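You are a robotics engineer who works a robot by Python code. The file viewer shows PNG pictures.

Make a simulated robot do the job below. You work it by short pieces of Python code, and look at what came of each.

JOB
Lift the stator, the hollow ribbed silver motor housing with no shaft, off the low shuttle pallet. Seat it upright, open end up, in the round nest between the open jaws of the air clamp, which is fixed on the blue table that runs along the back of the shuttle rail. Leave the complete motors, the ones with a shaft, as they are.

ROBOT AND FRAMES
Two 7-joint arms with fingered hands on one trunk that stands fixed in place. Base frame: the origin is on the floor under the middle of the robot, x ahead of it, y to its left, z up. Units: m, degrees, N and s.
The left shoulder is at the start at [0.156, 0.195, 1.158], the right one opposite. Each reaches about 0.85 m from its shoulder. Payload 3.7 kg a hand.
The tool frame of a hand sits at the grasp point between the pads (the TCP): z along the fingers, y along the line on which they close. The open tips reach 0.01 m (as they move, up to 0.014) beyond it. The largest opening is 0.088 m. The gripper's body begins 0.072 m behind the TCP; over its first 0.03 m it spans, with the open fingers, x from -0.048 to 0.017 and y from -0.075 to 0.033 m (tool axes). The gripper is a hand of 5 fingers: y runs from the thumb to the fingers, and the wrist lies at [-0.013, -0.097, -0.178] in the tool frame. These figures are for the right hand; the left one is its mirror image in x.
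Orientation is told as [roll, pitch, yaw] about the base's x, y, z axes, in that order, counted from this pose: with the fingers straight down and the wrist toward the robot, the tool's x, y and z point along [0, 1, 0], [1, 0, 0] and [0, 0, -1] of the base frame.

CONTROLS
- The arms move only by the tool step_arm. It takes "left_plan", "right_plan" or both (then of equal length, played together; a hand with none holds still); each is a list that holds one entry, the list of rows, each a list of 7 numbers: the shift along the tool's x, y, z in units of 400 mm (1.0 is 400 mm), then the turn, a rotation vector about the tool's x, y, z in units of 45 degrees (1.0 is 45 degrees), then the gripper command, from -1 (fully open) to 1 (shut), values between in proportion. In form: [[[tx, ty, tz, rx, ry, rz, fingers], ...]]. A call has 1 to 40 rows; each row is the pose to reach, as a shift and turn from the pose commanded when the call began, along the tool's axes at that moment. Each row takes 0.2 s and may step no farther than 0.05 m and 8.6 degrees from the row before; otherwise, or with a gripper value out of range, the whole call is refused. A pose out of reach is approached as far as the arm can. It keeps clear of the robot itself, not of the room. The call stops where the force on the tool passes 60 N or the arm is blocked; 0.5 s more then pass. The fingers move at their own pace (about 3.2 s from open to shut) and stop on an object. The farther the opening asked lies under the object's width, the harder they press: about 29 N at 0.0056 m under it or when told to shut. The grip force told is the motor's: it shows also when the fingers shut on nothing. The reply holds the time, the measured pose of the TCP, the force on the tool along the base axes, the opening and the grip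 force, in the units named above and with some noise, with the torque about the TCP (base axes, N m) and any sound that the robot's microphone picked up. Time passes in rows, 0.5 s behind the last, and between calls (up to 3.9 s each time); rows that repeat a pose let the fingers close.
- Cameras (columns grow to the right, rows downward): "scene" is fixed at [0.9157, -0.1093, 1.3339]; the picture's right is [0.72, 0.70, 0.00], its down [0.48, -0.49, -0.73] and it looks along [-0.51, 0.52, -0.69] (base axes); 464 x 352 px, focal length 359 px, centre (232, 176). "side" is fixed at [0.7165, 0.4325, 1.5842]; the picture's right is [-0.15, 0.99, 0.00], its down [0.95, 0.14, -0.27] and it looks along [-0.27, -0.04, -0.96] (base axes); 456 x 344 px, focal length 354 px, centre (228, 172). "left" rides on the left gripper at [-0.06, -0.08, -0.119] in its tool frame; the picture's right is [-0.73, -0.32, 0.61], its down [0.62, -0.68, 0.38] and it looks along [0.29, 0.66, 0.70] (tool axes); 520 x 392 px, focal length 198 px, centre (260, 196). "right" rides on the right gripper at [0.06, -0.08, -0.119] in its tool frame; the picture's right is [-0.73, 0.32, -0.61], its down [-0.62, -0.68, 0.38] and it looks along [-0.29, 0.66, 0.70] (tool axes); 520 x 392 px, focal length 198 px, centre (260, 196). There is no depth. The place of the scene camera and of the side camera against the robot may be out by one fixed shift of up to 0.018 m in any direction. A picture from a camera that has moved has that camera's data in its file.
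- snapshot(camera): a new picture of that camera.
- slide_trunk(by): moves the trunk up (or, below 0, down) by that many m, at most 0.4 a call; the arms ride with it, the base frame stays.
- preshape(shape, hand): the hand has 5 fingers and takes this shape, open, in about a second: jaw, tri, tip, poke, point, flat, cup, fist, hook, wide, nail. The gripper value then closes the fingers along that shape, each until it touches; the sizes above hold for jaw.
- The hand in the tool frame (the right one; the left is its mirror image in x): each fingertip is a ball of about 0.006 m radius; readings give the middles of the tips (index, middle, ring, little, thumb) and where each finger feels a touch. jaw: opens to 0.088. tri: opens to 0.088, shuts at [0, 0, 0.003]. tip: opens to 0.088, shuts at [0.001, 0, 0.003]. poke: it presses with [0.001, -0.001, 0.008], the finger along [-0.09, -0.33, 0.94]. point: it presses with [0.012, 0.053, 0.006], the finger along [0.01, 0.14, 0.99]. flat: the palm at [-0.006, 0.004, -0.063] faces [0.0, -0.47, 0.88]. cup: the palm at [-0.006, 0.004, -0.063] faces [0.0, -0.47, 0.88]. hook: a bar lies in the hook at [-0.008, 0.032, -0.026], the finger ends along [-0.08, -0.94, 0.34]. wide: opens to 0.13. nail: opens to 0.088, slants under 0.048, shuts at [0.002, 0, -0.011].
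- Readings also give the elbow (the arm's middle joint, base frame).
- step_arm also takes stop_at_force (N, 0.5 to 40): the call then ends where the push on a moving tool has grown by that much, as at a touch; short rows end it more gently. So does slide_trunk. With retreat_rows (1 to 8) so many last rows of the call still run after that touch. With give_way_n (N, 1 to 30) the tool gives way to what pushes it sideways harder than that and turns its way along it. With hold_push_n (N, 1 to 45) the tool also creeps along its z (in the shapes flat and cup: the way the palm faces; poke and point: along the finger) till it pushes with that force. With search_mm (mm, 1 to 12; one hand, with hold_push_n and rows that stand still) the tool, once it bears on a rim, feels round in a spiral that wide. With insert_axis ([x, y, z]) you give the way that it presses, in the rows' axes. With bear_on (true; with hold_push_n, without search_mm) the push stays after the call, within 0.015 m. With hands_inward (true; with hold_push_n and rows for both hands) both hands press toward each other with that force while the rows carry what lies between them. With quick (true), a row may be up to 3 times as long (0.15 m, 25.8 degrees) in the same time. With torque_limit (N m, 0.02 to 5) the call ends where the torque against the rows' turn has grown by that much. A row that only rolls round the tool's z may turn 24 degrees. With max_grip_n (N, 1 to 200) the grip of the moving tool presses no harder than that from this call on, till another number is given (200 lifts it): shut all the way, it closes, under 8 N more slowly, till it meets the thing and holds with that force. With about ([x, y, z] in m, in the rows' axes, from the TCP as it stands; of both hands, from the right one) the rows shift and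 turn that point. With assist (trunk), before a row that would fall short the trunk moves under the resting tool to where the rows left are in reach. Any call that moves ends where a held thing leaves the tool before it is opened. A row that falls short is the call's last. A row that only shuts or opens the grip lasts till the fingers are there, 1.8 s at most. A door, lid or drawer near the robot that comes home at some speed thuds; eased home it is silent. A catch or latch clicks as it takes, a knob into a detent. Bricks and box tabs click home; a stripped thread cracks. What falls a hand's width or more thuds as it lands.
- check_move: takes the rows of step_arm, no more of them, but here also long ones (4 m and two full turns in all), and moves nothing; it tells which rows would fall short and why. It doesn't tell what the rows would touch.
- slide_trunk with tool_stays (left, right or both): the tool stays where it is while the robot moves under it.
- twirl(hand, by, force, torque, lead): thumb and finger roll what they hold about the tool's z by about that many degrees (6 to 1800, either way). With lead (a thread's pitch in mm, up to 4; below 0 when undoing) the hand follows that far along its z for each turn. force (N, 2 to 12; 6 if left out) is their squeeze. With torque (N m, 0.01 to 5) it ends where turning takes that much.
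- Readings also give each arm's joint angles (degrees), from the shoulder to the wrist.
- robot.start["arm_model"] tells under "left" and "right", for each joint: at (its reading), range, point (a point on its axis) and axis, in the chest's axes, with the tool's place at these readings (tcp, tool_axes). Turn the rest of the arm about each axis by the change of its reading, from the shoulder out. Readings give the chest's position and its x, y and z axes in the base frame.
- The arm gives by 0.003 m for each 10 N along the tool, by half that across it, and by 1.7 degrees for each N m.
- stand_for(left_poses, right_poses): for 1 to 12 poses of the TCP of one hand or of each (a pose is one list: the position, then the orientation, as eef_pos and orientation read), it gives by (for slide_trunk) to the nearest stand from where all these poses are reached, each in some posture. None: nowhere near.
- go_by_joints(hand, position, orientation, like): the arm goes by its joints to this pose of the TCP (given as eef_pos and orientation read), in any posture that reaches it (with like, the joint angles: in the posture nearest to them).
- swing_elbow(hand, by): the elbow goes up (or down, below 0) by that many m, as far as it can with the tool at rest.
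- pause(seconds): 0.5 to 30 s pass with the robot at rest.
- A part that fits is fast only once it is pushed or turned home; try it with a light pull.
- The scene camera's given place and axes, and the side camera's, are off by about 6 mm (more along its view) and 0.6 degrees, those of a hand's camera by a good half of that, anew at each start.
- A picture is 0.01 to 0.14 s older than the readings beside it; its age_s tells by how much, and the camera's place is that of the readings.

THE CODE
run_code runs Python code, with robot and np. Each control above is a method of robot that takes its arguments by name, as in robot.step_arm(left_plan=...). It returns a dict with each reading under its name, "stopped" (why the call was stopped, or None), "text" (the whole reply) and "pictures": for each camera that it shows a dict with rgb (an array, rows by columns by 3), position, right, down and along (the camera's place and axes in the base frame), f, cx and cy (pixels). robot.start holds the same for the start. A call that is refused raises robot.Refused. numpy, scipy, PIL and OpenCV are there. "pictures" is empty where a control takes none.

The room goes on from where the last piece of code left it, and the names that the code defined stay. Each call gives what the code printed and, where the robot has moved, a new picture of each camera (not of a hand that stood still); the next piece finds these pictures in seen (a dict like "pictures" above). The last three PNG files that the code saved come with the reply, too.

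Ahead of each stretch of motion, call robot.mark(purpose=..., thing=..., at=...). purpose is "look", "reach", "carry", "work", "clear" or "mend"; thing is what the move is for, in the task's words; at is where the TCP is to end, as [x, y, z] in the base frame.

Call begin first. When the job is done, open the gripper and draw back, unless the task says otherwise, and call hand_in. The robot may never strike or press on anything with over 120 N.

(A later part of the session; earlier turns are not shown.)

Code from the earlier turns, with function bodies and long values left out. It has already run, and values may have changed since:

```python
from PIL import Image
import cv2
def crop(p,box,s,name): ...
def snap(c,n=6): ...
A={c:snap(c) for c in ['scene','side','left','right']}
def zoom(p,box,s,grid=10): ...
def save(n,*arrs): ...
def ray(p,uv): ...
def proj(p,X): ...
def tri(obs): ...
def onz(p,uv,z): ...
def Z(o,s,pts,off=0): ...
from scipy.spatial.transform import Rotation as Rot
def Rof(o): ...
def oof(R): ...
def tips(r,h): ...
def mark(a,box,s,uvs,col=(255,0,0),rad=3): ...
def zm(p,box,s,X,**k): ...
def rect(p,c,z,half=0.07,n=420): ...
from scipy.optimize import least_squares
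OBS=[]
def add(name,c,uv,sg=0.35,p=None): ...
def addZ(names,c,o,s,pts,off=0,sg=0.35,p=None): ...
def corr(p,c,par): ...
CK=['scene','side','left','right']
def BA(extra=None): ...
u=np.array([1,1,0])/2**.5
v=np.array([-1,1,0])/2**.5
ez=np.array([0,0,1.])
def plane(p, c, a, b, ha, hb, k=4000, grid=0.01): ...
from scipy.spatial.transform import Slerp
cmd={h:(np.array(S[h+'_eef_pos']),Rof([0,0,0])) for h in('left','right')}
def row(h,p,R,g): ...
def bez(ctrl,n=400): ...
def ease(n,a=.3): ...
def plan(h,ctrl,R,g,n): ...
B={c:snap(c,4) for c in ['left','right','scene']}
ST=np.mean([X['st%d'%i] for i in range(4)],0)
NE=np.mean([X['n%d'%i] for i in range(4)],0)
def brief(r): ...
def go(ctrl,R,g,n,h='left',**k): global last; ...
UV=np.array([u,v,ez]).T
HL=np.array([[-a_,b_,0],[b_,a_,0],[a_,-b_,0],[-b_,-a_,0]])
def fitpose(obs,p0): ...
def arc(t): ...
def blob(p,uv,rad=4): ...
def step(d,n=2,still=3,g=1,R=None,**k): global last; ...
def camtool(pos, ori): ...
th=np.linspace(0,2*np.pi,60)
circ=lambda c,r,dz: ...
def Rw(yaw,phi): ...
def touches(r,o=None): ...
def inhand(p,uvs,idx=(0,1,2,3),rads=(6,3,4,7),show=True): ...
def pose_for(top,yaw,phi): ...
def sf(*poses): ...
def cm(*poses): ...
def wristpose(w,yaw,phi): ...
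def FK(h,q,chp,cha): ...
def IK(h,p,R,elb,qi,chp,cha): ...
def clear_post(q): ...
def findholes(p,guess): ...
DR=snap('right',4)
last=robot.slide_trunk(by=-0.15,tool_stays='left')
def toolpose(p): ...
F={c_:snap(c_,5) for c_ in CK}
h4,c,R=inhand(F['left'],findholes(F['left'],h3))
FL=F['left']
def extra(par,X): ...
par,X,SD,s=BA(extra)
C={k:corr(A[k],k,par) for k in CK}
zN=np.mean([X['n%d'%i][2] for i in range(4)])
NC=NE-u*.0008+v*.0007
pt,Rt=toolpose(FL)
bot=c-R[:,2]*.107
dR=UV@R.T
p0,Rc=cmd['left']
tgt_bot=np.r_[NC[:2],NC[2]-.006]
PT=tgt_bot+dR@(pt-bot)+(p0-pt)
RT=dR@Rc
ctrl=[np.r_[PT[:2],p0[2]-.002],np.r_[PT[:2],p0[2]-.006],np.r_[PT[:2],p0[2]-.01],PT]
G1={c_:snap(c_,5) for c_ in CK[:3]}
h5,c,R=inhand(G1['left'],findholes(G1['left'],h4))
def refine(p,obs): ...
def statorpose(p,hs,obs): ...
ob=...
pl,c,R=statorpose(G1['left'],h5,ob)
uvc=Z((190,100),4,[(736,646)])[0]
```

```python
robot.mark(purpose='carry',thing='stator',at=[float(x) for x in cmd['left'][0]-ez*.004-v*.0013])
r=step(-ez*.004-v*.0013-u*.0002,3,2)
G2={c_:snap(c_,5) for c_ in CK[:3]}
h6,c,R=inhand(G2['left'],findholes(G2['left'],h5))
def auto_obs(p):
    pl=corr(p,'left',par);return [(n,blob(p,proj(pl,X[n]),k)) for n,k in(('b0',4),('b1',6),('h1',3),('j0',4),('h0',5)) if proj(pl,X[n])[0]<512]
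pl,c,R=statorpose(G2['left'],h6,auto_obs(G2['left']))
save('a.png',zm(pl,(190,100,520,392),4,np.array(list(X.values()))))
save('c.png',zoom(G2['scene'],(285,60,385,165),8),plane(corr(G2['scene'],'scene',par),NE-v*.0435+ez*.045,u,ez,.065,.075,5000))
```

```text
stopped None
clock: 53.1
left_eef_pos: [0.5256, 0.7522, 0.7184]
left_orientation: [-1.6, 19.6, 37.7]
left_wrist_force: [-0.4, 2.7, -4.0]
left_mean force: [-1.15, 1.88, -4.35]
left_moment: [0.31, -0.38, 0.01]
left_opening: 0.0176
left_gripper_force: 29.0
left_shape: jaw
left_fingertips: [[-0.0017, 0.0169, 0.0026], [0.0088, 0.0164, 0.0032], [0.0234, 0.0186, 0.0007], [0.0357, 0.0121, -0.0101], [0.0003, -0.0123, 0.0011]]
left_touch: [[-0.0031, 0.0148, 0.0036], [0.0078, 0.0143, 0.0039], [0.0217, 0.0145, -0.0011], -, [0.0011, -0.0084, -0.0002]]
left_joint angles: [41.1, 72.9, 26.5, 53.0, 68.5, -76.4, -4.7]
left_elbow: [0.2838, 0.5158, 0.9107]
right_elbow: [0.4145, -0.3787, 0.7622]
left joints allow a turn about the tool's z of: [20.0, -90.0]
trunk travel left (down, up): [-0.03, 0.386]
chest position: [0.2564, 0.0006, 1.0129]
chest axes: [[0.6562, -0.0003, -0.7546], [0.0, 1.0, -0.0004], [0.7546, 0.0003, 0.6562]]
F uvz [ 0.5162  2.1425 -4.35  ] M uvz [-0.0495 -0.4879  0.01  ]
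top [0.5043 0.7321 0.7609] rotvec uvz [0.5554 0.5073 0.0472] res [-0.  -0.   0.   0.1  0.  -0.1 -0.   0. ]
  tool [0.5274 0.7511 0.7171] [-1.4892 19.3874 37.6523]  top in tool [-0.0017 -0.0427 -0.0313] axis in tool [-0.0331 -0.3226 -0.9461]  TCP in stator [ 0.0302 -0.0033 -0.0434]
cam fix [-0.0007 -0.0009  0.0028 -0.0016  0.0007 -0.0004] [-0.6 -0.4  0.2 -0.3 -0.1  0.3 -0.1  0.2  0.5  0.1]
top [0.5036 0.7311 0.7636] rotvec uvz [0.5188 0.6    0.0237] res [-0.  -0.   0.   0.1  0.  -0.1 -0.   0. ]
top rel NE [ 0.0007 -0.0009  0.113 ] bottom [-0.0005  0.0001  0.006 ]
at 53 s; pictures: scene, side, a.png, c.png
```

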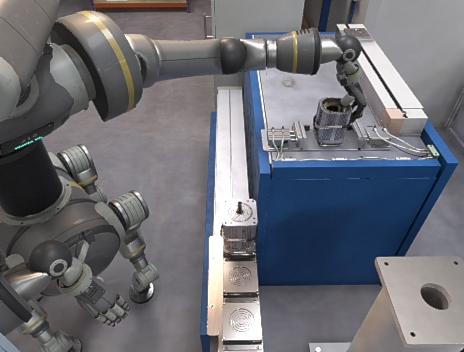

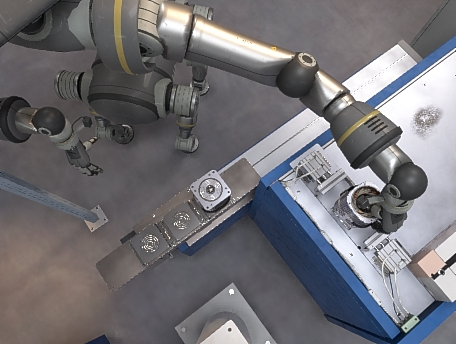

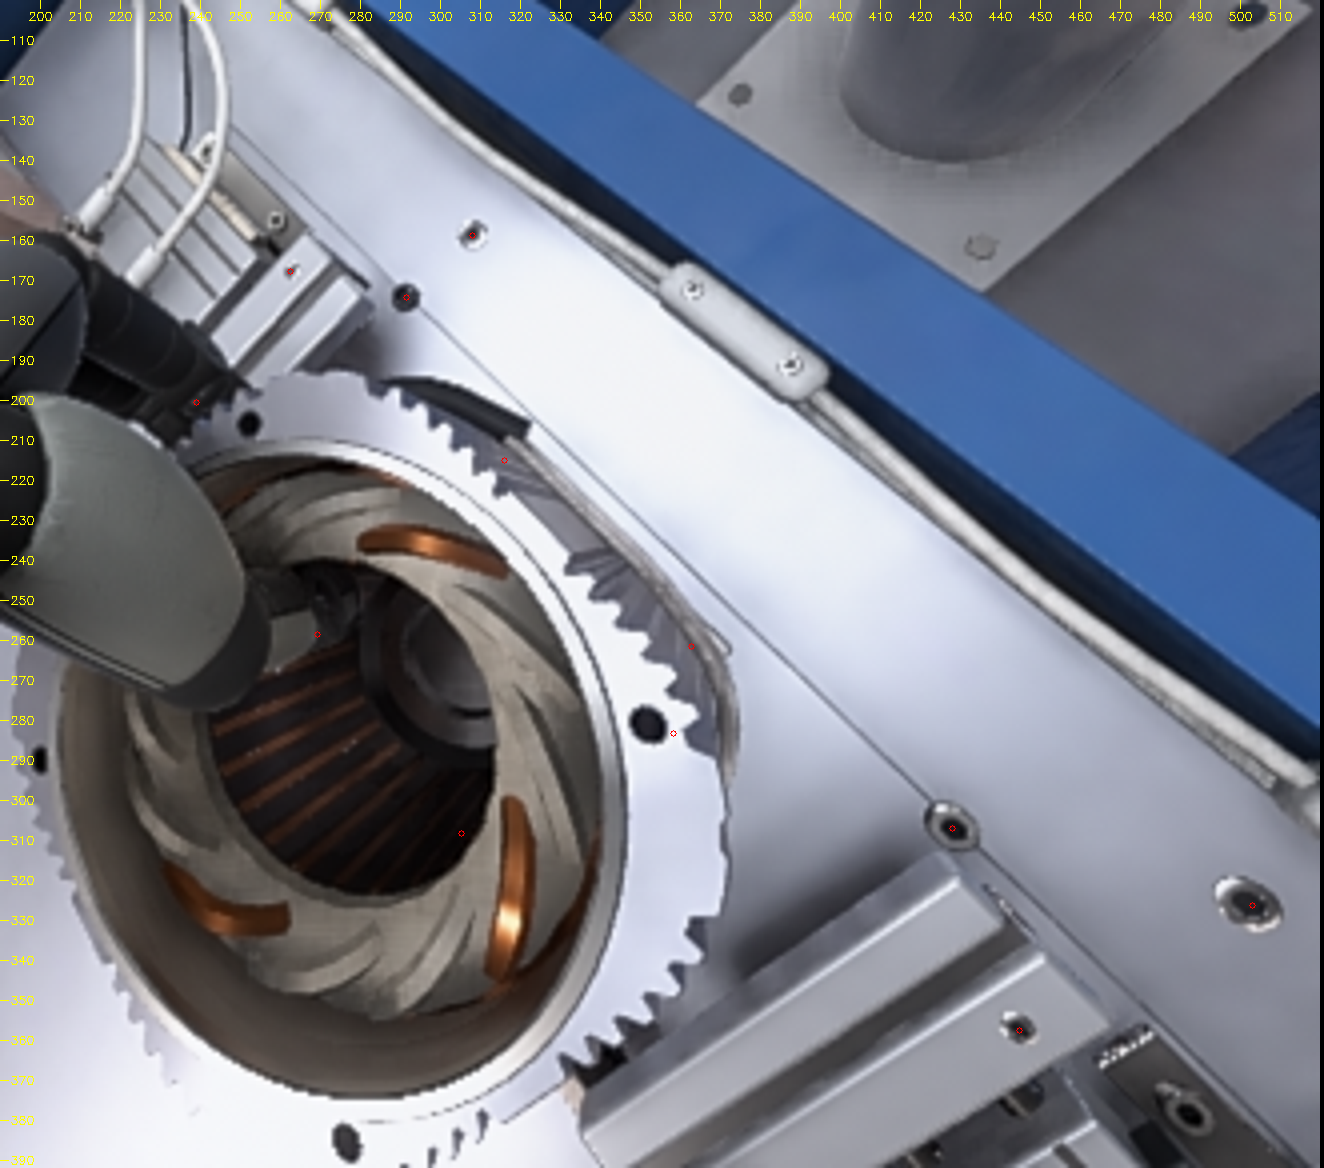

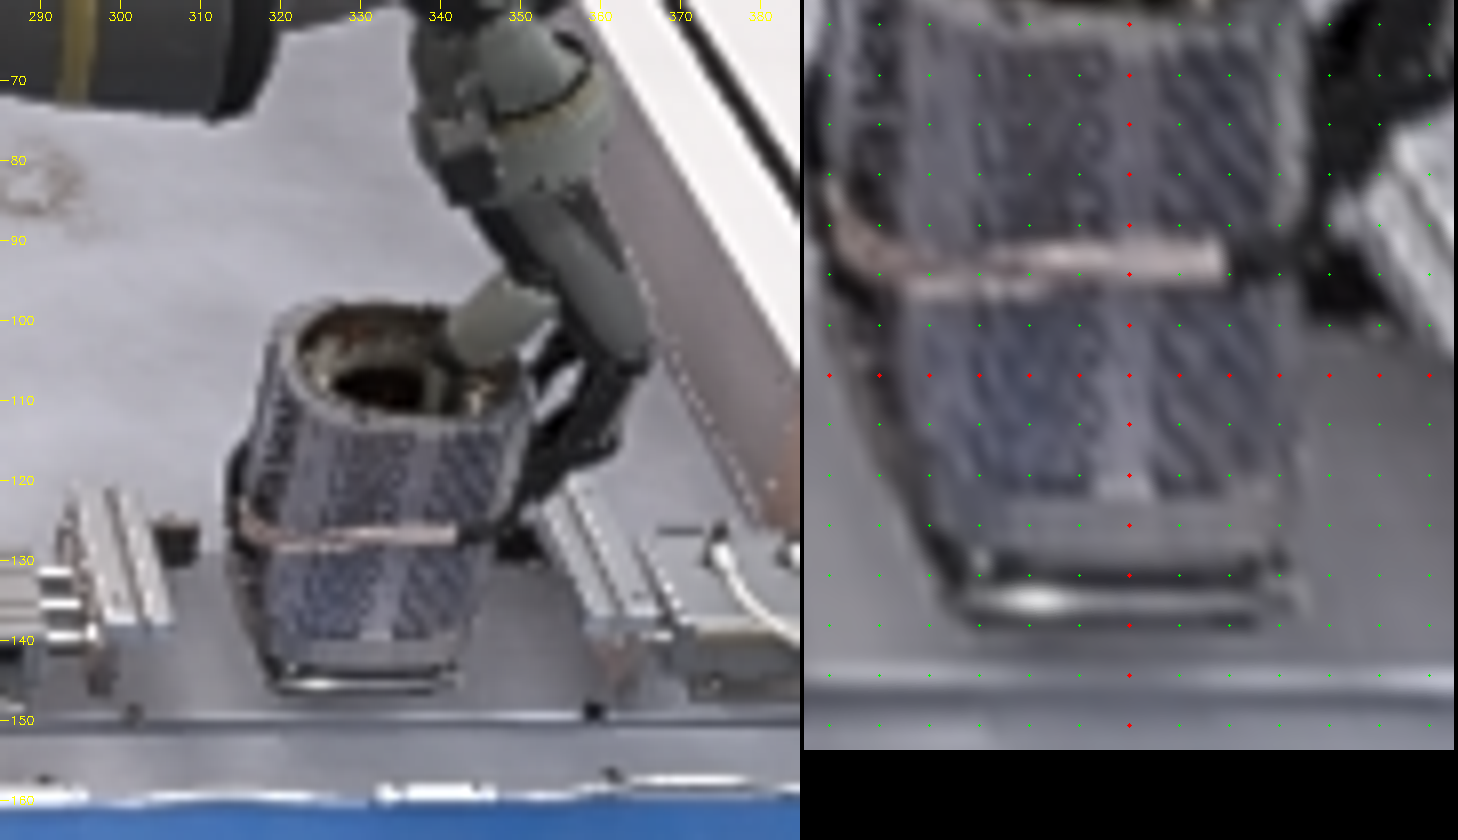

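```python
plF=corr(FL,'left',par)
print('jaw screw 2',UV.T@(onz(plF,(357.5,390.2),X['j0'][2])-NE))
print('jaw far screws (side)',UV.T@(onz(C['side'],Z((310,165),8,[(1467,523)],814)[0],X['j0'][2])-NE),UV.T@(onz(C['side'],Z((310,165),8,[(1313,651)],814)[0],X['j0'][2])-NE))
print('jaw screws (left start)',[UV.T@(onz(C['left'],uv,X['j0'][2])-NE) for uv in Z((170,240),7,[(503,603),(570,357)])])
print('stator top at start',np.mean([X['st%d'%i] for i in range(4)],0))
def zl(p,box,s):
    return np.array(Image.fromarray(p['rgb']).crop(box).resize(((box[2]-box[0])*s,(box[3]-box[1])*s),Image.LANCZOS))
save('a.png',zl(A['scene'],(310,122,346,152),16),zl(A['side'],(328,188,374,234),12),zl(A['left'],(210,272,246,320),14))
# radial profile of the ring in the side view
from scipy.ndimage import map_coordinates
c0=NE-u*.0009-v*.0012;c0[2]=.6535
rr=np.linspace(.022,.042,161);tt=np.radians(np.arange(0,360,.5))
outs=[]
for k in('side','scene','left'):
    Pg=c0+rr[:,None,None]*(np.cos(tt)[None,:,None]*u+np.sin(tt)[None,:,None]*v)
    uv=proj(C[k],Pg).astype(np.float32)-.5
    im=cv2.resize(cv2.remap(A[k]['rgb'],uv[...,0],uv[...,1],cv2.INTER_CUBIC),None,fx=2,fy=2)
    for r_ in(.026,.030,.034,.038): im[int((r_-.022)/.02*320),::12]=(255,0,0)
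    for t_ in(90,180,270): im[::8,t_*4]=(0,255,0)
    outs.append(im)
Image.fromarray(np.vstack(outs)).save('b.png')
box=(235,225,330,330);a=zoom(dict(rgb=(255*(G2['left']['rgb']/255)**.55).astype(np.uint8)),box,9)
cr=lambda r_,d:c+r_*(np.cos(th)[:,None]*R[:,0]+np.sin(th)[:,None]*R[:,1])-R[:,2]*d
for r_,d,col in((.0222,.012,(255,0,0)),(.0222,.075,(0,255,0)),(.015,.09,(0,255,255))): mark(a,box,9,proj(pl,cr(r_,d)),col,1)
save('c.png',a)
```

```text
jaw screw 2 [-0.0977  0.0321  0.0332]
jaw far screws (side) [0.0952 0.0324 0.0332] [ 0.0955 -0.0336  0.0332]
jaw screws (left start) [array([-0.0961,  0.0319,  0.0332]), array([-0.0955, -0.0341,  0.0332])]
stator top at start [0.6603 0.1813 0.5987]
at 53 s; pictures: a.png, b.png, c.png
```

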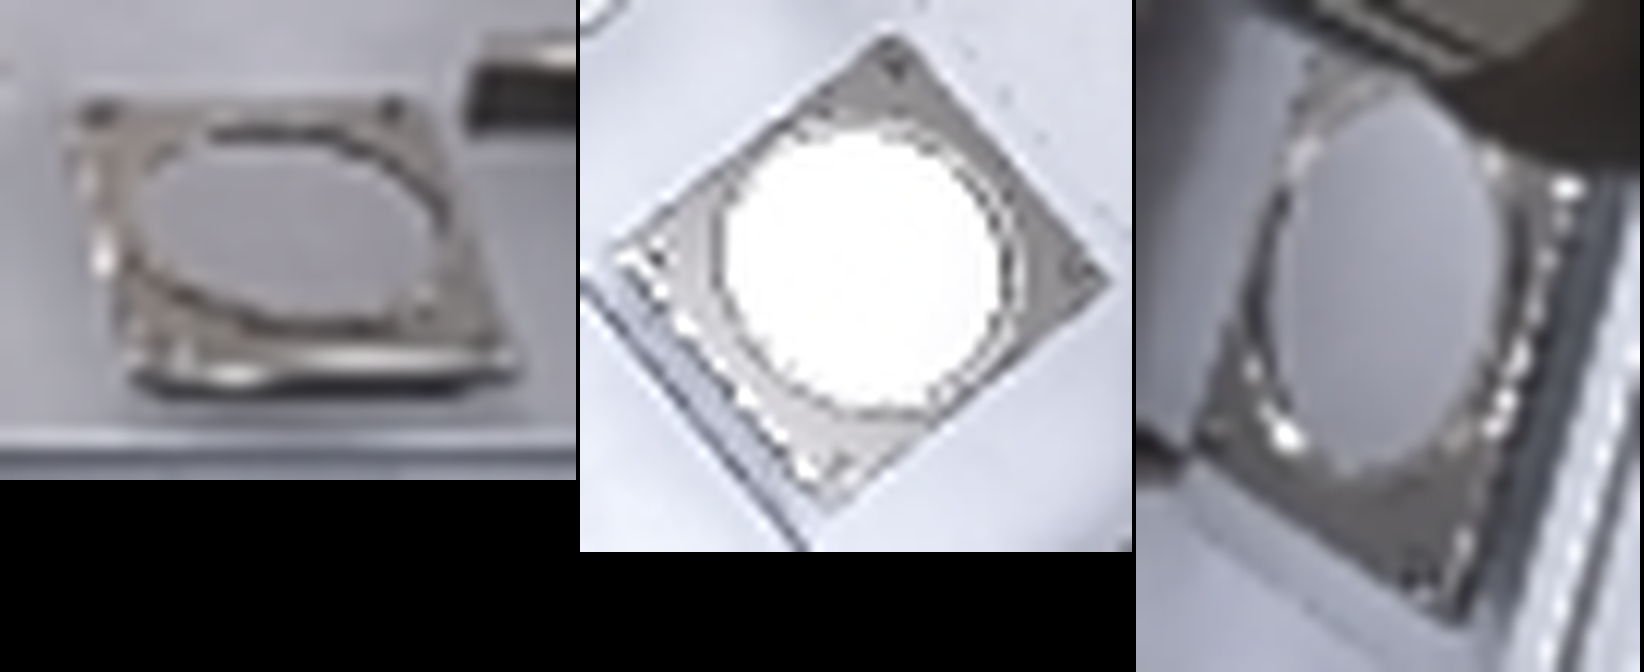

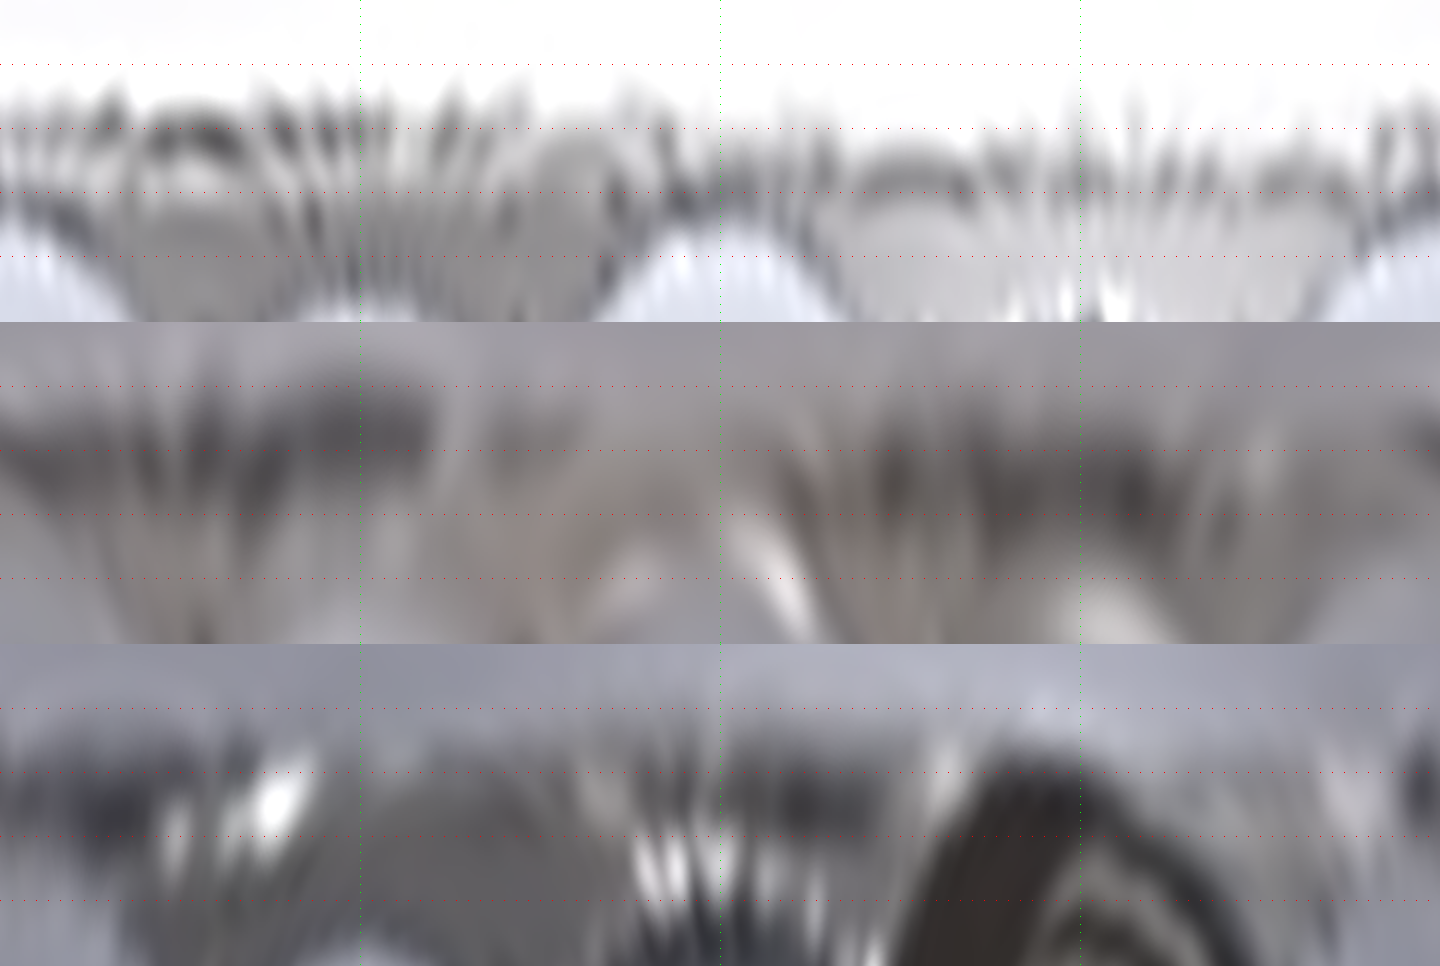

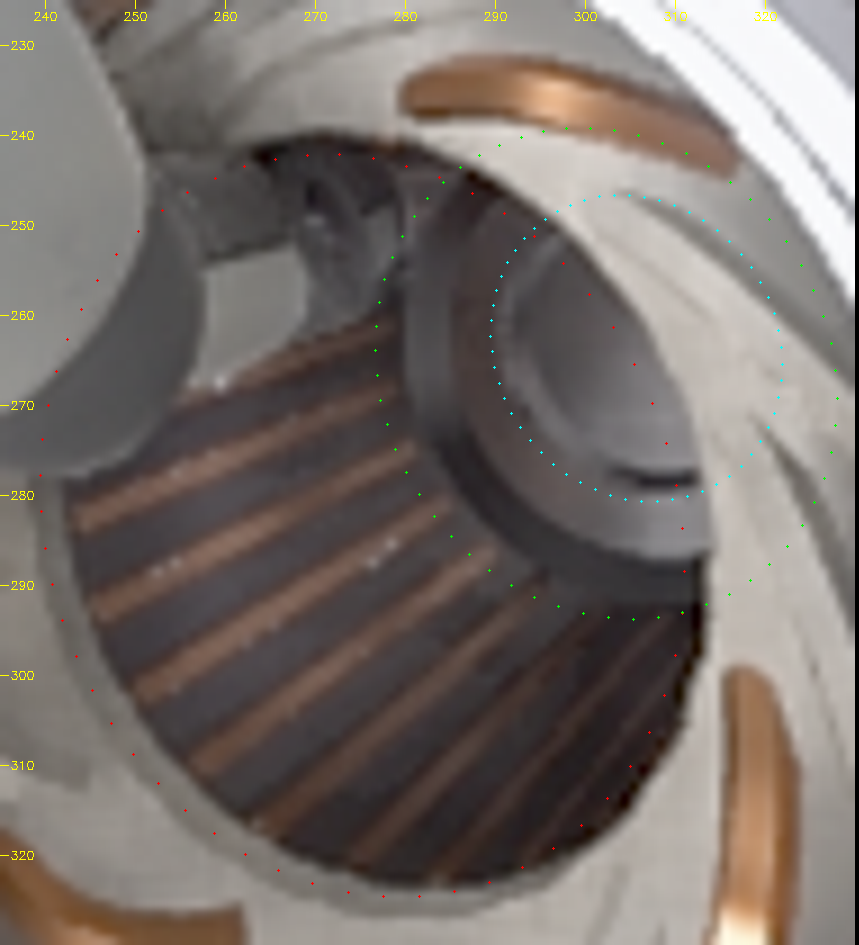

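```python
NC=NE-u*.0008-v*.0011;NC[2]=.651
def look(hprev):
    global GG
    GG={c_:snap(c_,5) for c_ in CK[:3]}
    h=findholes(GG['left'],hprev)
    pl,c,R=statorpose(GG['left'],h,auto_obs(GG['left']))
    print('>> boss rel nest centre',UV.T@(c-R[:,2]*.108-NC))
    save('c.png',zm(pl,(190,140,520,392),3,np.array(list(X.values()))),plane(corr(GG['scene'],'scene',par),NE-v*.0435+ez*.045,u,ez,.065,.075,5000))
    return h,c,R
robot.mark(purpose='carry',thing='stator',at=[float(x) for x in cmd['left'][0]+ez*.0045])
r=step(ez*.0045-u*.0003,3,2)
h7,c,R=look(h6)
```

```text
stopped None
clock: 54.2
left_eef_pos: [0.5264, 0.7525, 0.7183]
left_orientation: [-1.8, 19.5, 37.5]
left_wrist_force: [1.2, -1.4, -12.9]
left_mean force: [1.01, -0.45, -12.94]
left_moment: [0.31, -0.44, 0.01]
left_opening: 0.0172
left_gripper_force: 29.0
left_shape: jaw
left_fingertips: [[-0.0029, 0.0169, 0.0029], [0.0103, 0.0174, 0.0032], [0.0234, 0.0186, 0.0007], [0.0357, 0.0121, -0.0101], [0.0003, -0.0123, 0.0011]]
left_touch: [[-0.0033, 0.0148, 0.003], [0.0102, 0.0142, 0.0029], [0.0226, 0.0153, -0.0007], -, [0.0015, -0.0086, -0.0003]]
left_joint angles: [40.2, 72.8, 27.9, 53.6, 68.4, -76.8, -4.6]
left_elbow: [0.2833, 0.5162, 0.9082]
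right_elbow: [0.4145, -0.3787, 0.7622]
left joints allow a turn about the tool's z of: [20.0, -100.0]
trunk travel left (down, up): [-0.03, 0.386]
chest position: [0.2568, 0.0009, 1.012]
chest axes: [[0.6553, -0.0009, -0.7554], [0.0, 1.0, -0.0012], [0.7554, 0.0008, 0.6553]]
F uvz [  0.396   -1.0324 -12.94  ] M uvz [-0.0919 -0.5303  0.01  ]
cam fix [-0.0015  0.0003  0.0022 -0.0014  0.0011 -0.0011] [-0.6 -0.3  0.1 -0.2  0.1  0.2 -0.2  0.2  0.6  0.1]
top [0.5026 0.7307 0.7637] rotvec uvz [ 0.2259  0.2544 -0.5497] res [-0.  -0.   0.   0.1  0.  -0.1 -0.   0. ]
top rel NE [-0.0003 -0.0005  0.1131] bottom [-0.0008 -0.      0.0061]
>> boss rel nest centre [-0.      0.0011  0.0047]
at 54 s; pictures: scene, side, c.png
```

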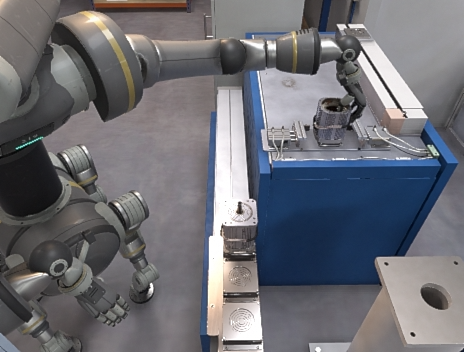

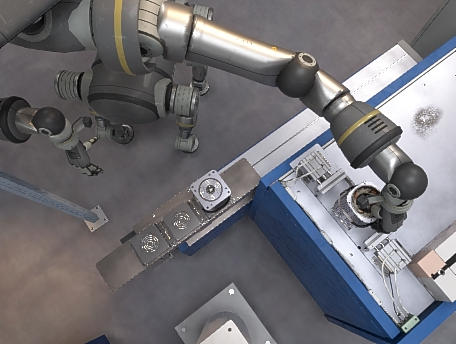

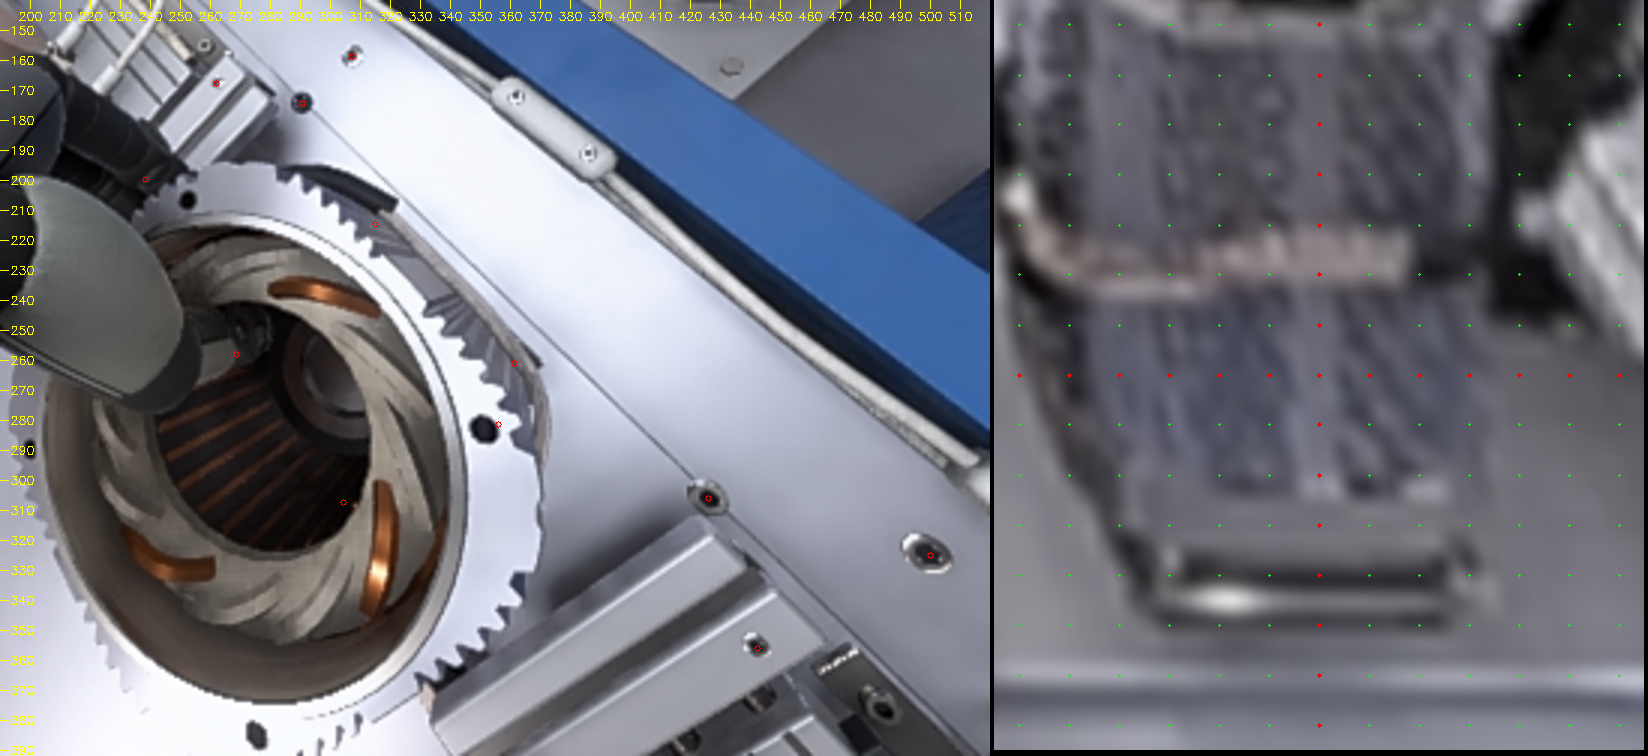

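```python
robot.mark(purpose='carry',thing='stator',at=[float(x) for x in cmd['left'][0]-v*.002])
r=step(-v*.0021+ez*.0003,3,2)
h7,c,R=look(h7)
```

```text
stopped None
clock: 55.3
left_eef_pos: [0.528, 0.7502, 0.7194]
left_orientation: [-1.7, 19.7, 37.6]
left_wrist_force: [-0.6, 0.3, -14.8]
left_mean force: [-0.15, 0.67, -14.75]
left_moment: [0.29, -0.41, 0.02]
left_opening: 0.0172
left_gripper_force: 29.8
left_shape: jaw
left_fingertips: [[-0.0029, 0.0169, 0.0029], [0.0103, 0.0174, 0.0032], [0.0234, 0.0186, 0.0007], [0.0357, 0.0121, -0.0101], [0.0003, -0.0123, 0.0011]]
left_touch: [[-0.0032, 0.0152, 0.0017], [0.0089, 0.0142, 0.003], [0.0222, 0.015, -0.0011], -, [0.001, -0.0084, -0.0002]]
left_joint angles: [39.6, 72.6, 28.4, 54.4, 68.1, -77.0, -4.1]
left_elbow: [0.282, 0.5188, 0.9086]
right_elbow: [0.4145, -0.3787, 0.7622]
left joints allow a turn about the tool's z of: [30.0, -100.0]
trunk travel left (down, up): [-0.03, 0.386]
chest position: [0.2568, 0.0011, 1.012]
chest axes: [[0.6554, -0.001, -0.7553], [0.0, 1.0, -0.0014], [0.7553, 0.0009, 0.6554]]
F uvz [  0.3677   0.5798 -14.75  ] M uvz [-0.0849 -0.495   0.02  ]
cam fix [-0.0011 -0.0003  0.0013 -0.001   0.0007 -0.0004] [-0.6 -0.3  0.1 -0.2  0.1  0.3 -0.   0.3  0.4 -0. ]
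top [0.5032 0.7292 0.7639] rotvec uvz [ 0.7415  0.3653 -1.4583] res [-0.1 -0.   0.   0.1  0.  -0.   0.  -0. ]
top rel NE [-0.001  -0.0019  0.1132] bottom [-0.0017 -0.0006  0.0062]
>> boss rel nest centre [-0.0009  0.0006  0.0049]
at 55 s; pictures: scene, side, c.png
```

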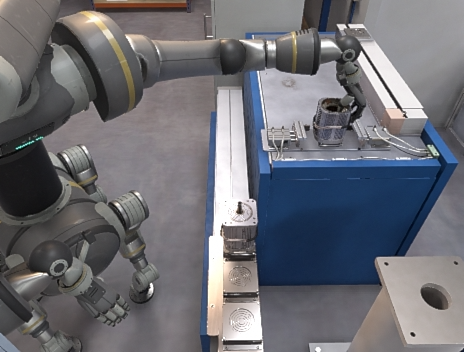

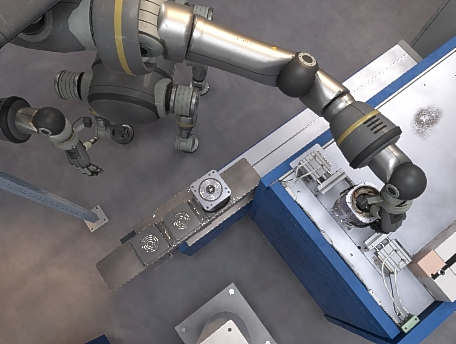

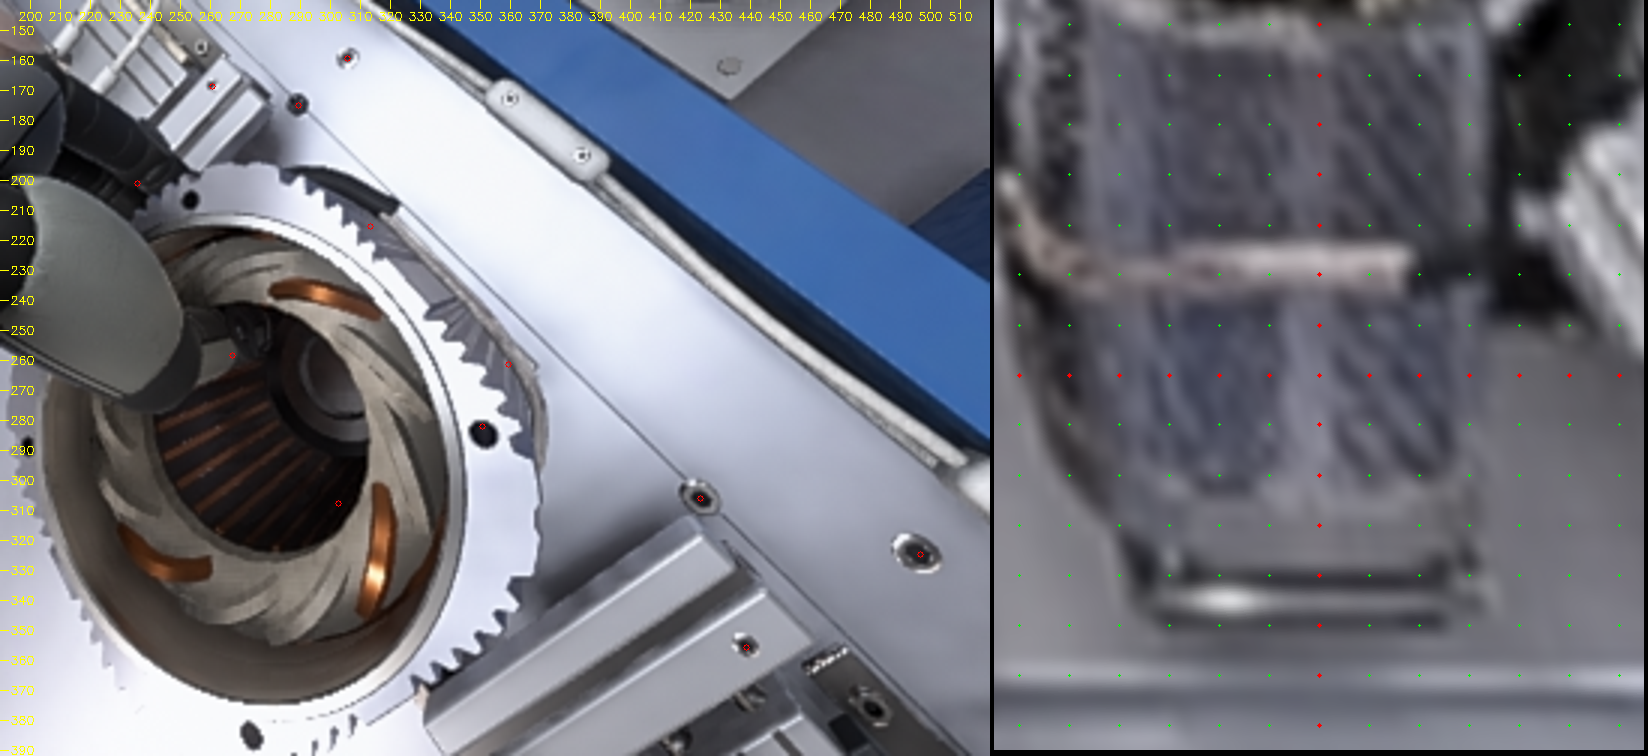

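```python
def target(boss,rv):
    # tool command that takes the stator (measured c,R) to this boss place and turn
    p0,Rc=cmd['left'];pt,Rt=toolpose(GG['left'])
    dR=UV@Rot.from_rotvec(rv,degrees=True).as_matrix()@R.T;b=c-R[:,2]*.108
    return boss+dR@(pt-b)+(p0-pt),dR@Rc
def seq(poses,g=1,still=2,**k):
    global last
    rows=[];keep=cmd['left'];pp,Rp=keep
    for p,Rn,n in poses:
        sl=Slerp([0,1],Rot.from_matrix([Rp,Rn]))
        for t in np.arange(1,n+1)/n: rows.append(row('left',pp+(p-pp)*t,sl(t).as_matrix(),g))
        pp,Rp=p,Rn
    last=robot.step_arm(left_plan=[rows+[rows[-1]]*still],**k)
    cmd['left']=(pp,Rp) if not last['stopped'] else (np.array(last['left_eef_pos']),Rof(last['left_orientation']))
    brief(last);print('F uvz',UV.T@np.array(last.get('left_mean force',last['left_wrist_force'])),'M uvz',UV.T@np.array(last['left_moment']));return last
p1,R1=target(NC+v*.002+ez*.0075,[3.2,0,0])
p2=p1-ez*.0035
robot.mark(purpose='work',thing='stator into the round nest',at=[float(x) for x in p2])
r=seq([(p1,R1,3),(p2,R1,3)])
h7,c,R=look(h7)
```

```text
stopped None
clock: 57.0
left_eef_pos: [0.5289, 0.7503, 0.7203]
left_orientation: [0.8, 19.2, 39.5]
left_wrist_force: [-0.2, 1.6, -10.8]
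left_mean force: [0.12, 1.71, -12.25]
left_moment: [0.23, -0.35, 0.01]
left_opening: 0.0172
left_gripper_force: 29.6
left_shape: jaw
left_fingertips: [[-0.0029, 0.0169, 0.0029], [0.0103, 0.0174, 0.0032], [0.0234, 0.0186, 0.0007], [0.0357, 0.0121, -0.0101], [0.0003, -0.0123, 0.0011]]
left_touch: [[-0.0029, 0.0151, 0.003], [0.0093, 0.0132, 0.002], [0.0225, 0.0153, -0.0009], -, [0.0019, -0.009, 0.0001]]
left_joint angles: [37.8, 72.5, 29.0, 57.1, 65.6, -76.6, -0.8]
left_elbow: [0.2779, 0.513, 0.9089]
right_elbow: [0.4143, -0.3809, 0.7613]
left joints allow a turn about the tool's z of: [30.0, -90.0]
trunk travel left (down, up): [-0.03, 0.386]
chest position: [0.2566, 0.0009, 1.0122]
chest axes: [[0.6557, -0.0009, -0.755], [0.0, 1.0, -0.0012], [0.755, 0.0008, 0.6557]]
F uvz [  1.294    1.1243 -12.25  ] M uvz [-0.0849 -0.4101  0.01  ]
cam fix [-0.0005  0.0001  0.0019 -0.0011  0.0006 -0.0008] [-0.6 -0.4  0.1 -0.1  0.1  0.1 -0.1  0.2  0.5  0.2]
top [0.5065 0.726  0.7646] rotvec uvz [ 2.6383 -0.2382  0.7188] res [-0.  -0.   0.   0.1  0.  -0.   0.   0. ]
top rel NE [-0.0009 -0.0066  0.1139] bottom [-0.0005 -0.0016  0.007 ]
>> boss rel nest centre [ 0.0003 -0.0005  0.0057]
at 57 s; pictures: scene, side, c.png
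```

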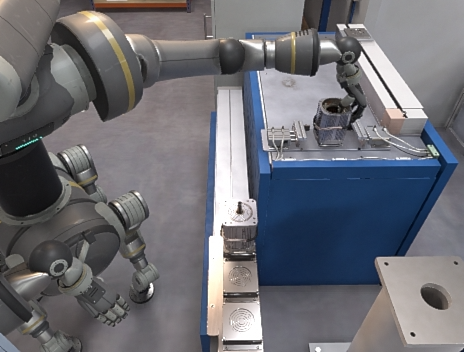

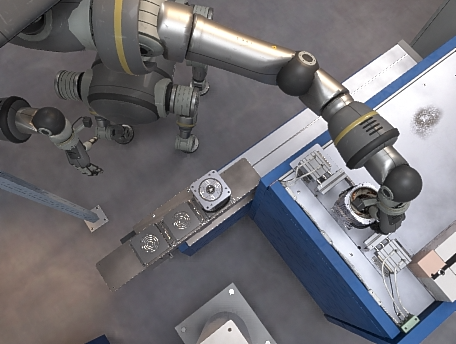

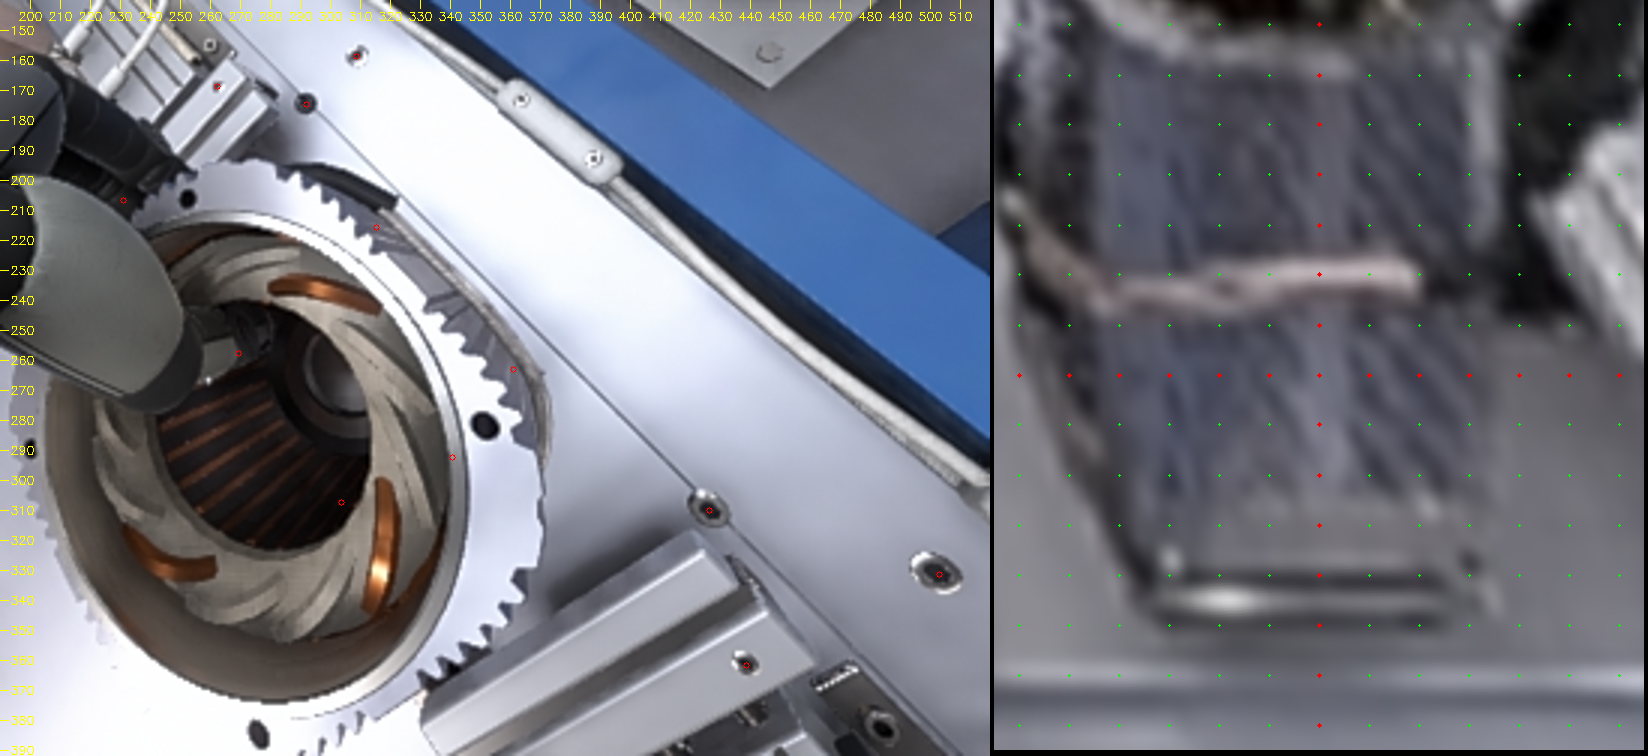

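```python
FR=F['right']
def refineC(p,k,obs):
    pl=corr(p,k,par)
    def mk(x):
        q=dict(pl);q['position']=pl['position']+x[:3];Rr=Rot.from_rotvec(x[3:]).as_matrix()
        for kk in('right','down','along'): q[kk]=Rr@pl[kk]
        return q
    s=least_squares(lambda x:np.r_[np.concatenate([(proj(mk(x),X[n])-uv)/.4 for n,uv in obs]),x[:3]/.002,x[3:]/.003],np.zeros(6),x_scale=.001)
    print('cam fix',s.x,np.round(s.fun[:-6]*.4,1));return mk(s.x)
for p in(FR,DR): print(proj(corr(p,'right',par),np.array([X['s0'],X['s1']])))
cFR=refineC(FR,'right',[('s0',blob(FR,(212.5,76),3)),('s1',blob(FR,(100,54.5),3))])
cDR=refineC(DR,'right',[('s0',np.array([206.6,130.8]))])
ST0=np.mean([X['st%d'%i] for i in range(4)],0)
cs=[corr(F['scene'],'scene',par),corr(F['side'],'side',par),cFR]
save('a.png',*[plane(k,np.r_[ST0[:2],.494],u,v,.055,.055,5000) for k in cs])
mid=ST0+v*.1178
cs=[corr(F['scene'],'scene',par),C['left'],C['right'],cDR]
save('b.png',*[plane(k,np.r_[mid[:2],.494],u,v,.053,.055,4000) for k in cs])
save('c.png',plane(C['scene'],ST0-v*.0435-ez*.06,u,ez,.06,.08),plane(C['left'],ST0+v*.0435-ez*.06,-u,ez,.06,.08),plane(corr(B['left'],'left',par),ST0+v*(.2355-.0435)-ez*.06,u,ez,.06,.08))
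```

```text
[[213.1329  77.7243]
 [100.733   57.0756]]
[[207.6471 131.0723]
 [134.6083 123.0902]]
cam fix [-0.001  -0.0015 -0.0012 -0.0016  0.0007  0.0004] [ 0.1 -0.  -0.1  0.1]
cam fix [ 0.0008 -0.0011 -0.0001 -0.001  -0.0007 -0.0007] [0.1 0. ]
at 57 s; pictures: a.png, b.png, c.png
```

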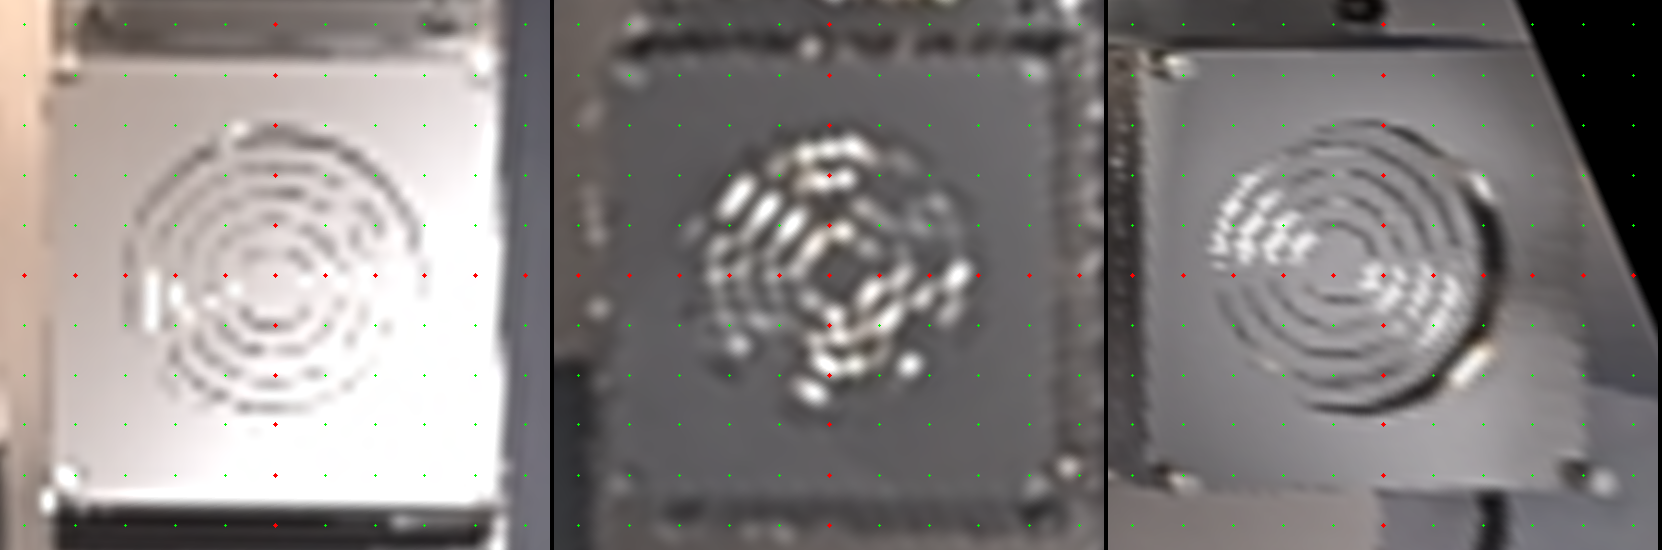

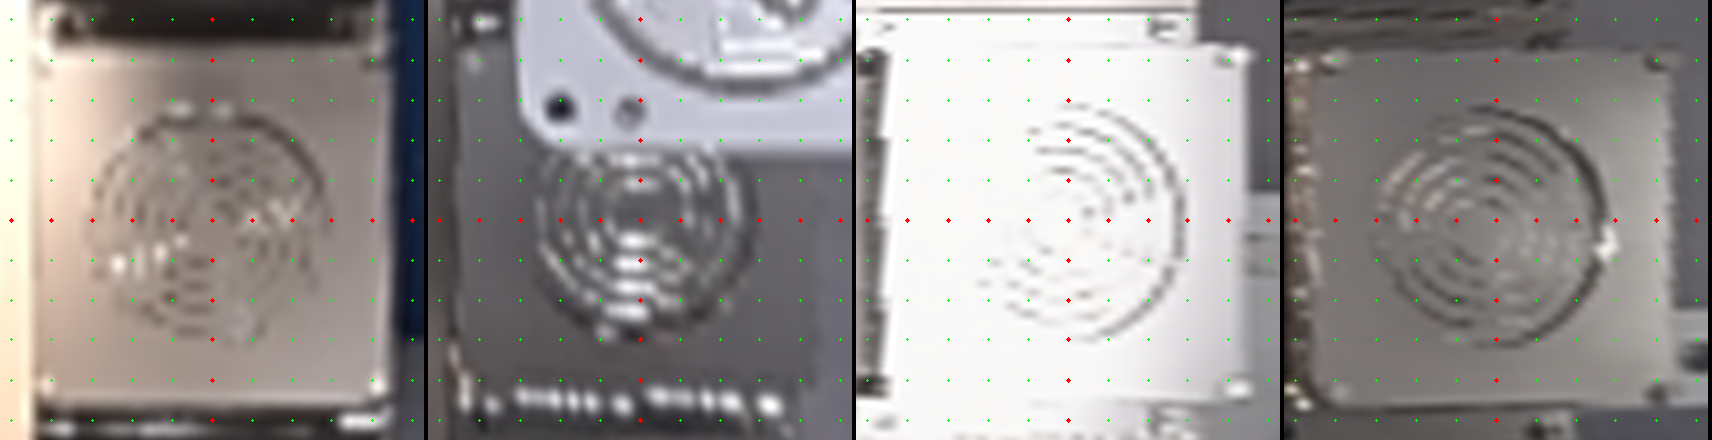

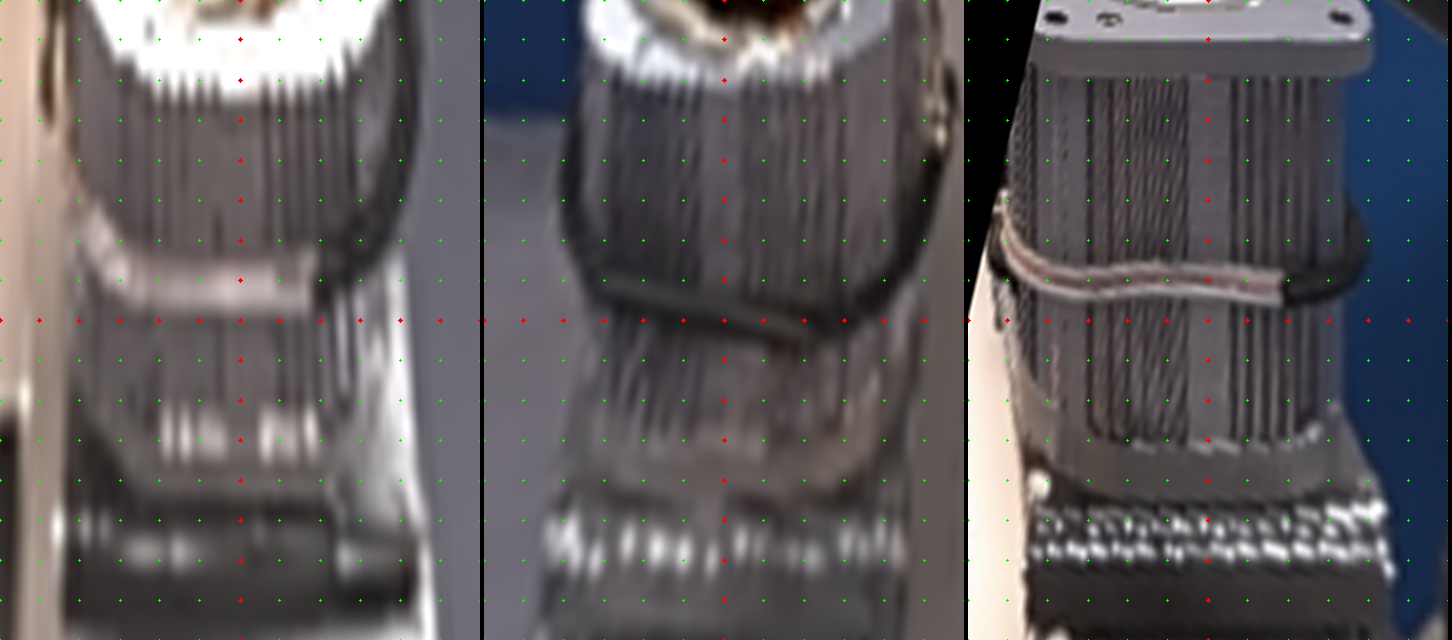

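```python
p0,Rc=cmd['left']
p1=p0+v*.005-u*.0005
robot.mark(purpose='work',thing='stator into the round nest',at=[float(x) for x in p1])
r=seq([(p1,Rc,5)])
h7,c,R=look(h7)
```

```text
stopped None
clock: 58.5
left_eef_pos: [0.5253, 0.7518, 0.719]
left_orientation: [0.6, 19.2, 39.5]
left_wrist_force: [0.8, -1.1, -12.2]
left_mean force: [0.35, -1.14, -12.29]
left_moment: [0.16, -0.42, 0.07]
left_opening: 0.0172
left_gripper_force: 28.8
left_shape: jaw
left_fingertips: [[-0.0029, 0.0169, 0.0029], [0.0103, 0.0174, 0.0032], [0.0234, 0.0186, 0.0007], [0.0357, 0.0121, -0.0101], [-0.0004, -0.0129, 0.0008]]
left_touch: [[-0.0027, 0.0148, 0.0031], [0.0101, 0.0138, 0.0001], [0.0217, 0.0149, -0.0013], -, [0.0014, -0.0095, 0.0003]]
left_joint angles: [37.9, 72.5, 29.2, 56.1, 65.9, -76.6, -1.8]
left_elbow: [0.2779, 0.513, 0.9089]
right_elbow: [0.4154, -0.3814, 0.7606]
left joints allow a turn about the tool's z of: [30.0, -90.0]
trunk travel left (down, up): [-0.03, 0.386]
chest position: [0.2567, 0.0009, 1.0121]
chest axes: [[0.6555, -0.0008, -0.7552], [0.0, 1.0, -0.0011], [0.7552, 0.0007, 0.6555]]
F uvz [ -0.5586  -1.0536 -12.29  ] M uvz [-0.1838 -0.4101  0.07  ]
cam fix [-0.0008 -0.0008  0.0016 -0.0019  0.0011  0.0001] [-0.6 -0.4  0.2 -0.1 -0.1  0.4 -0.1  0.1  0.6  0.2]
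top [0.5029 0.7289 0.7638] rotvec uvz [0.5854 0.1076 2.4947] res [-0.  -0.   0.   0.1  0.  -0.1  0.   0. ]
top rel NE [-0.0014 -0.0019  0.1131] bottom [-0.0016 -0.0009  0.0061]
>> boss rel nest centre [-0.0008  0.0003  0.0048]
at 59 s; pictures: scene, left, side, c.png
```

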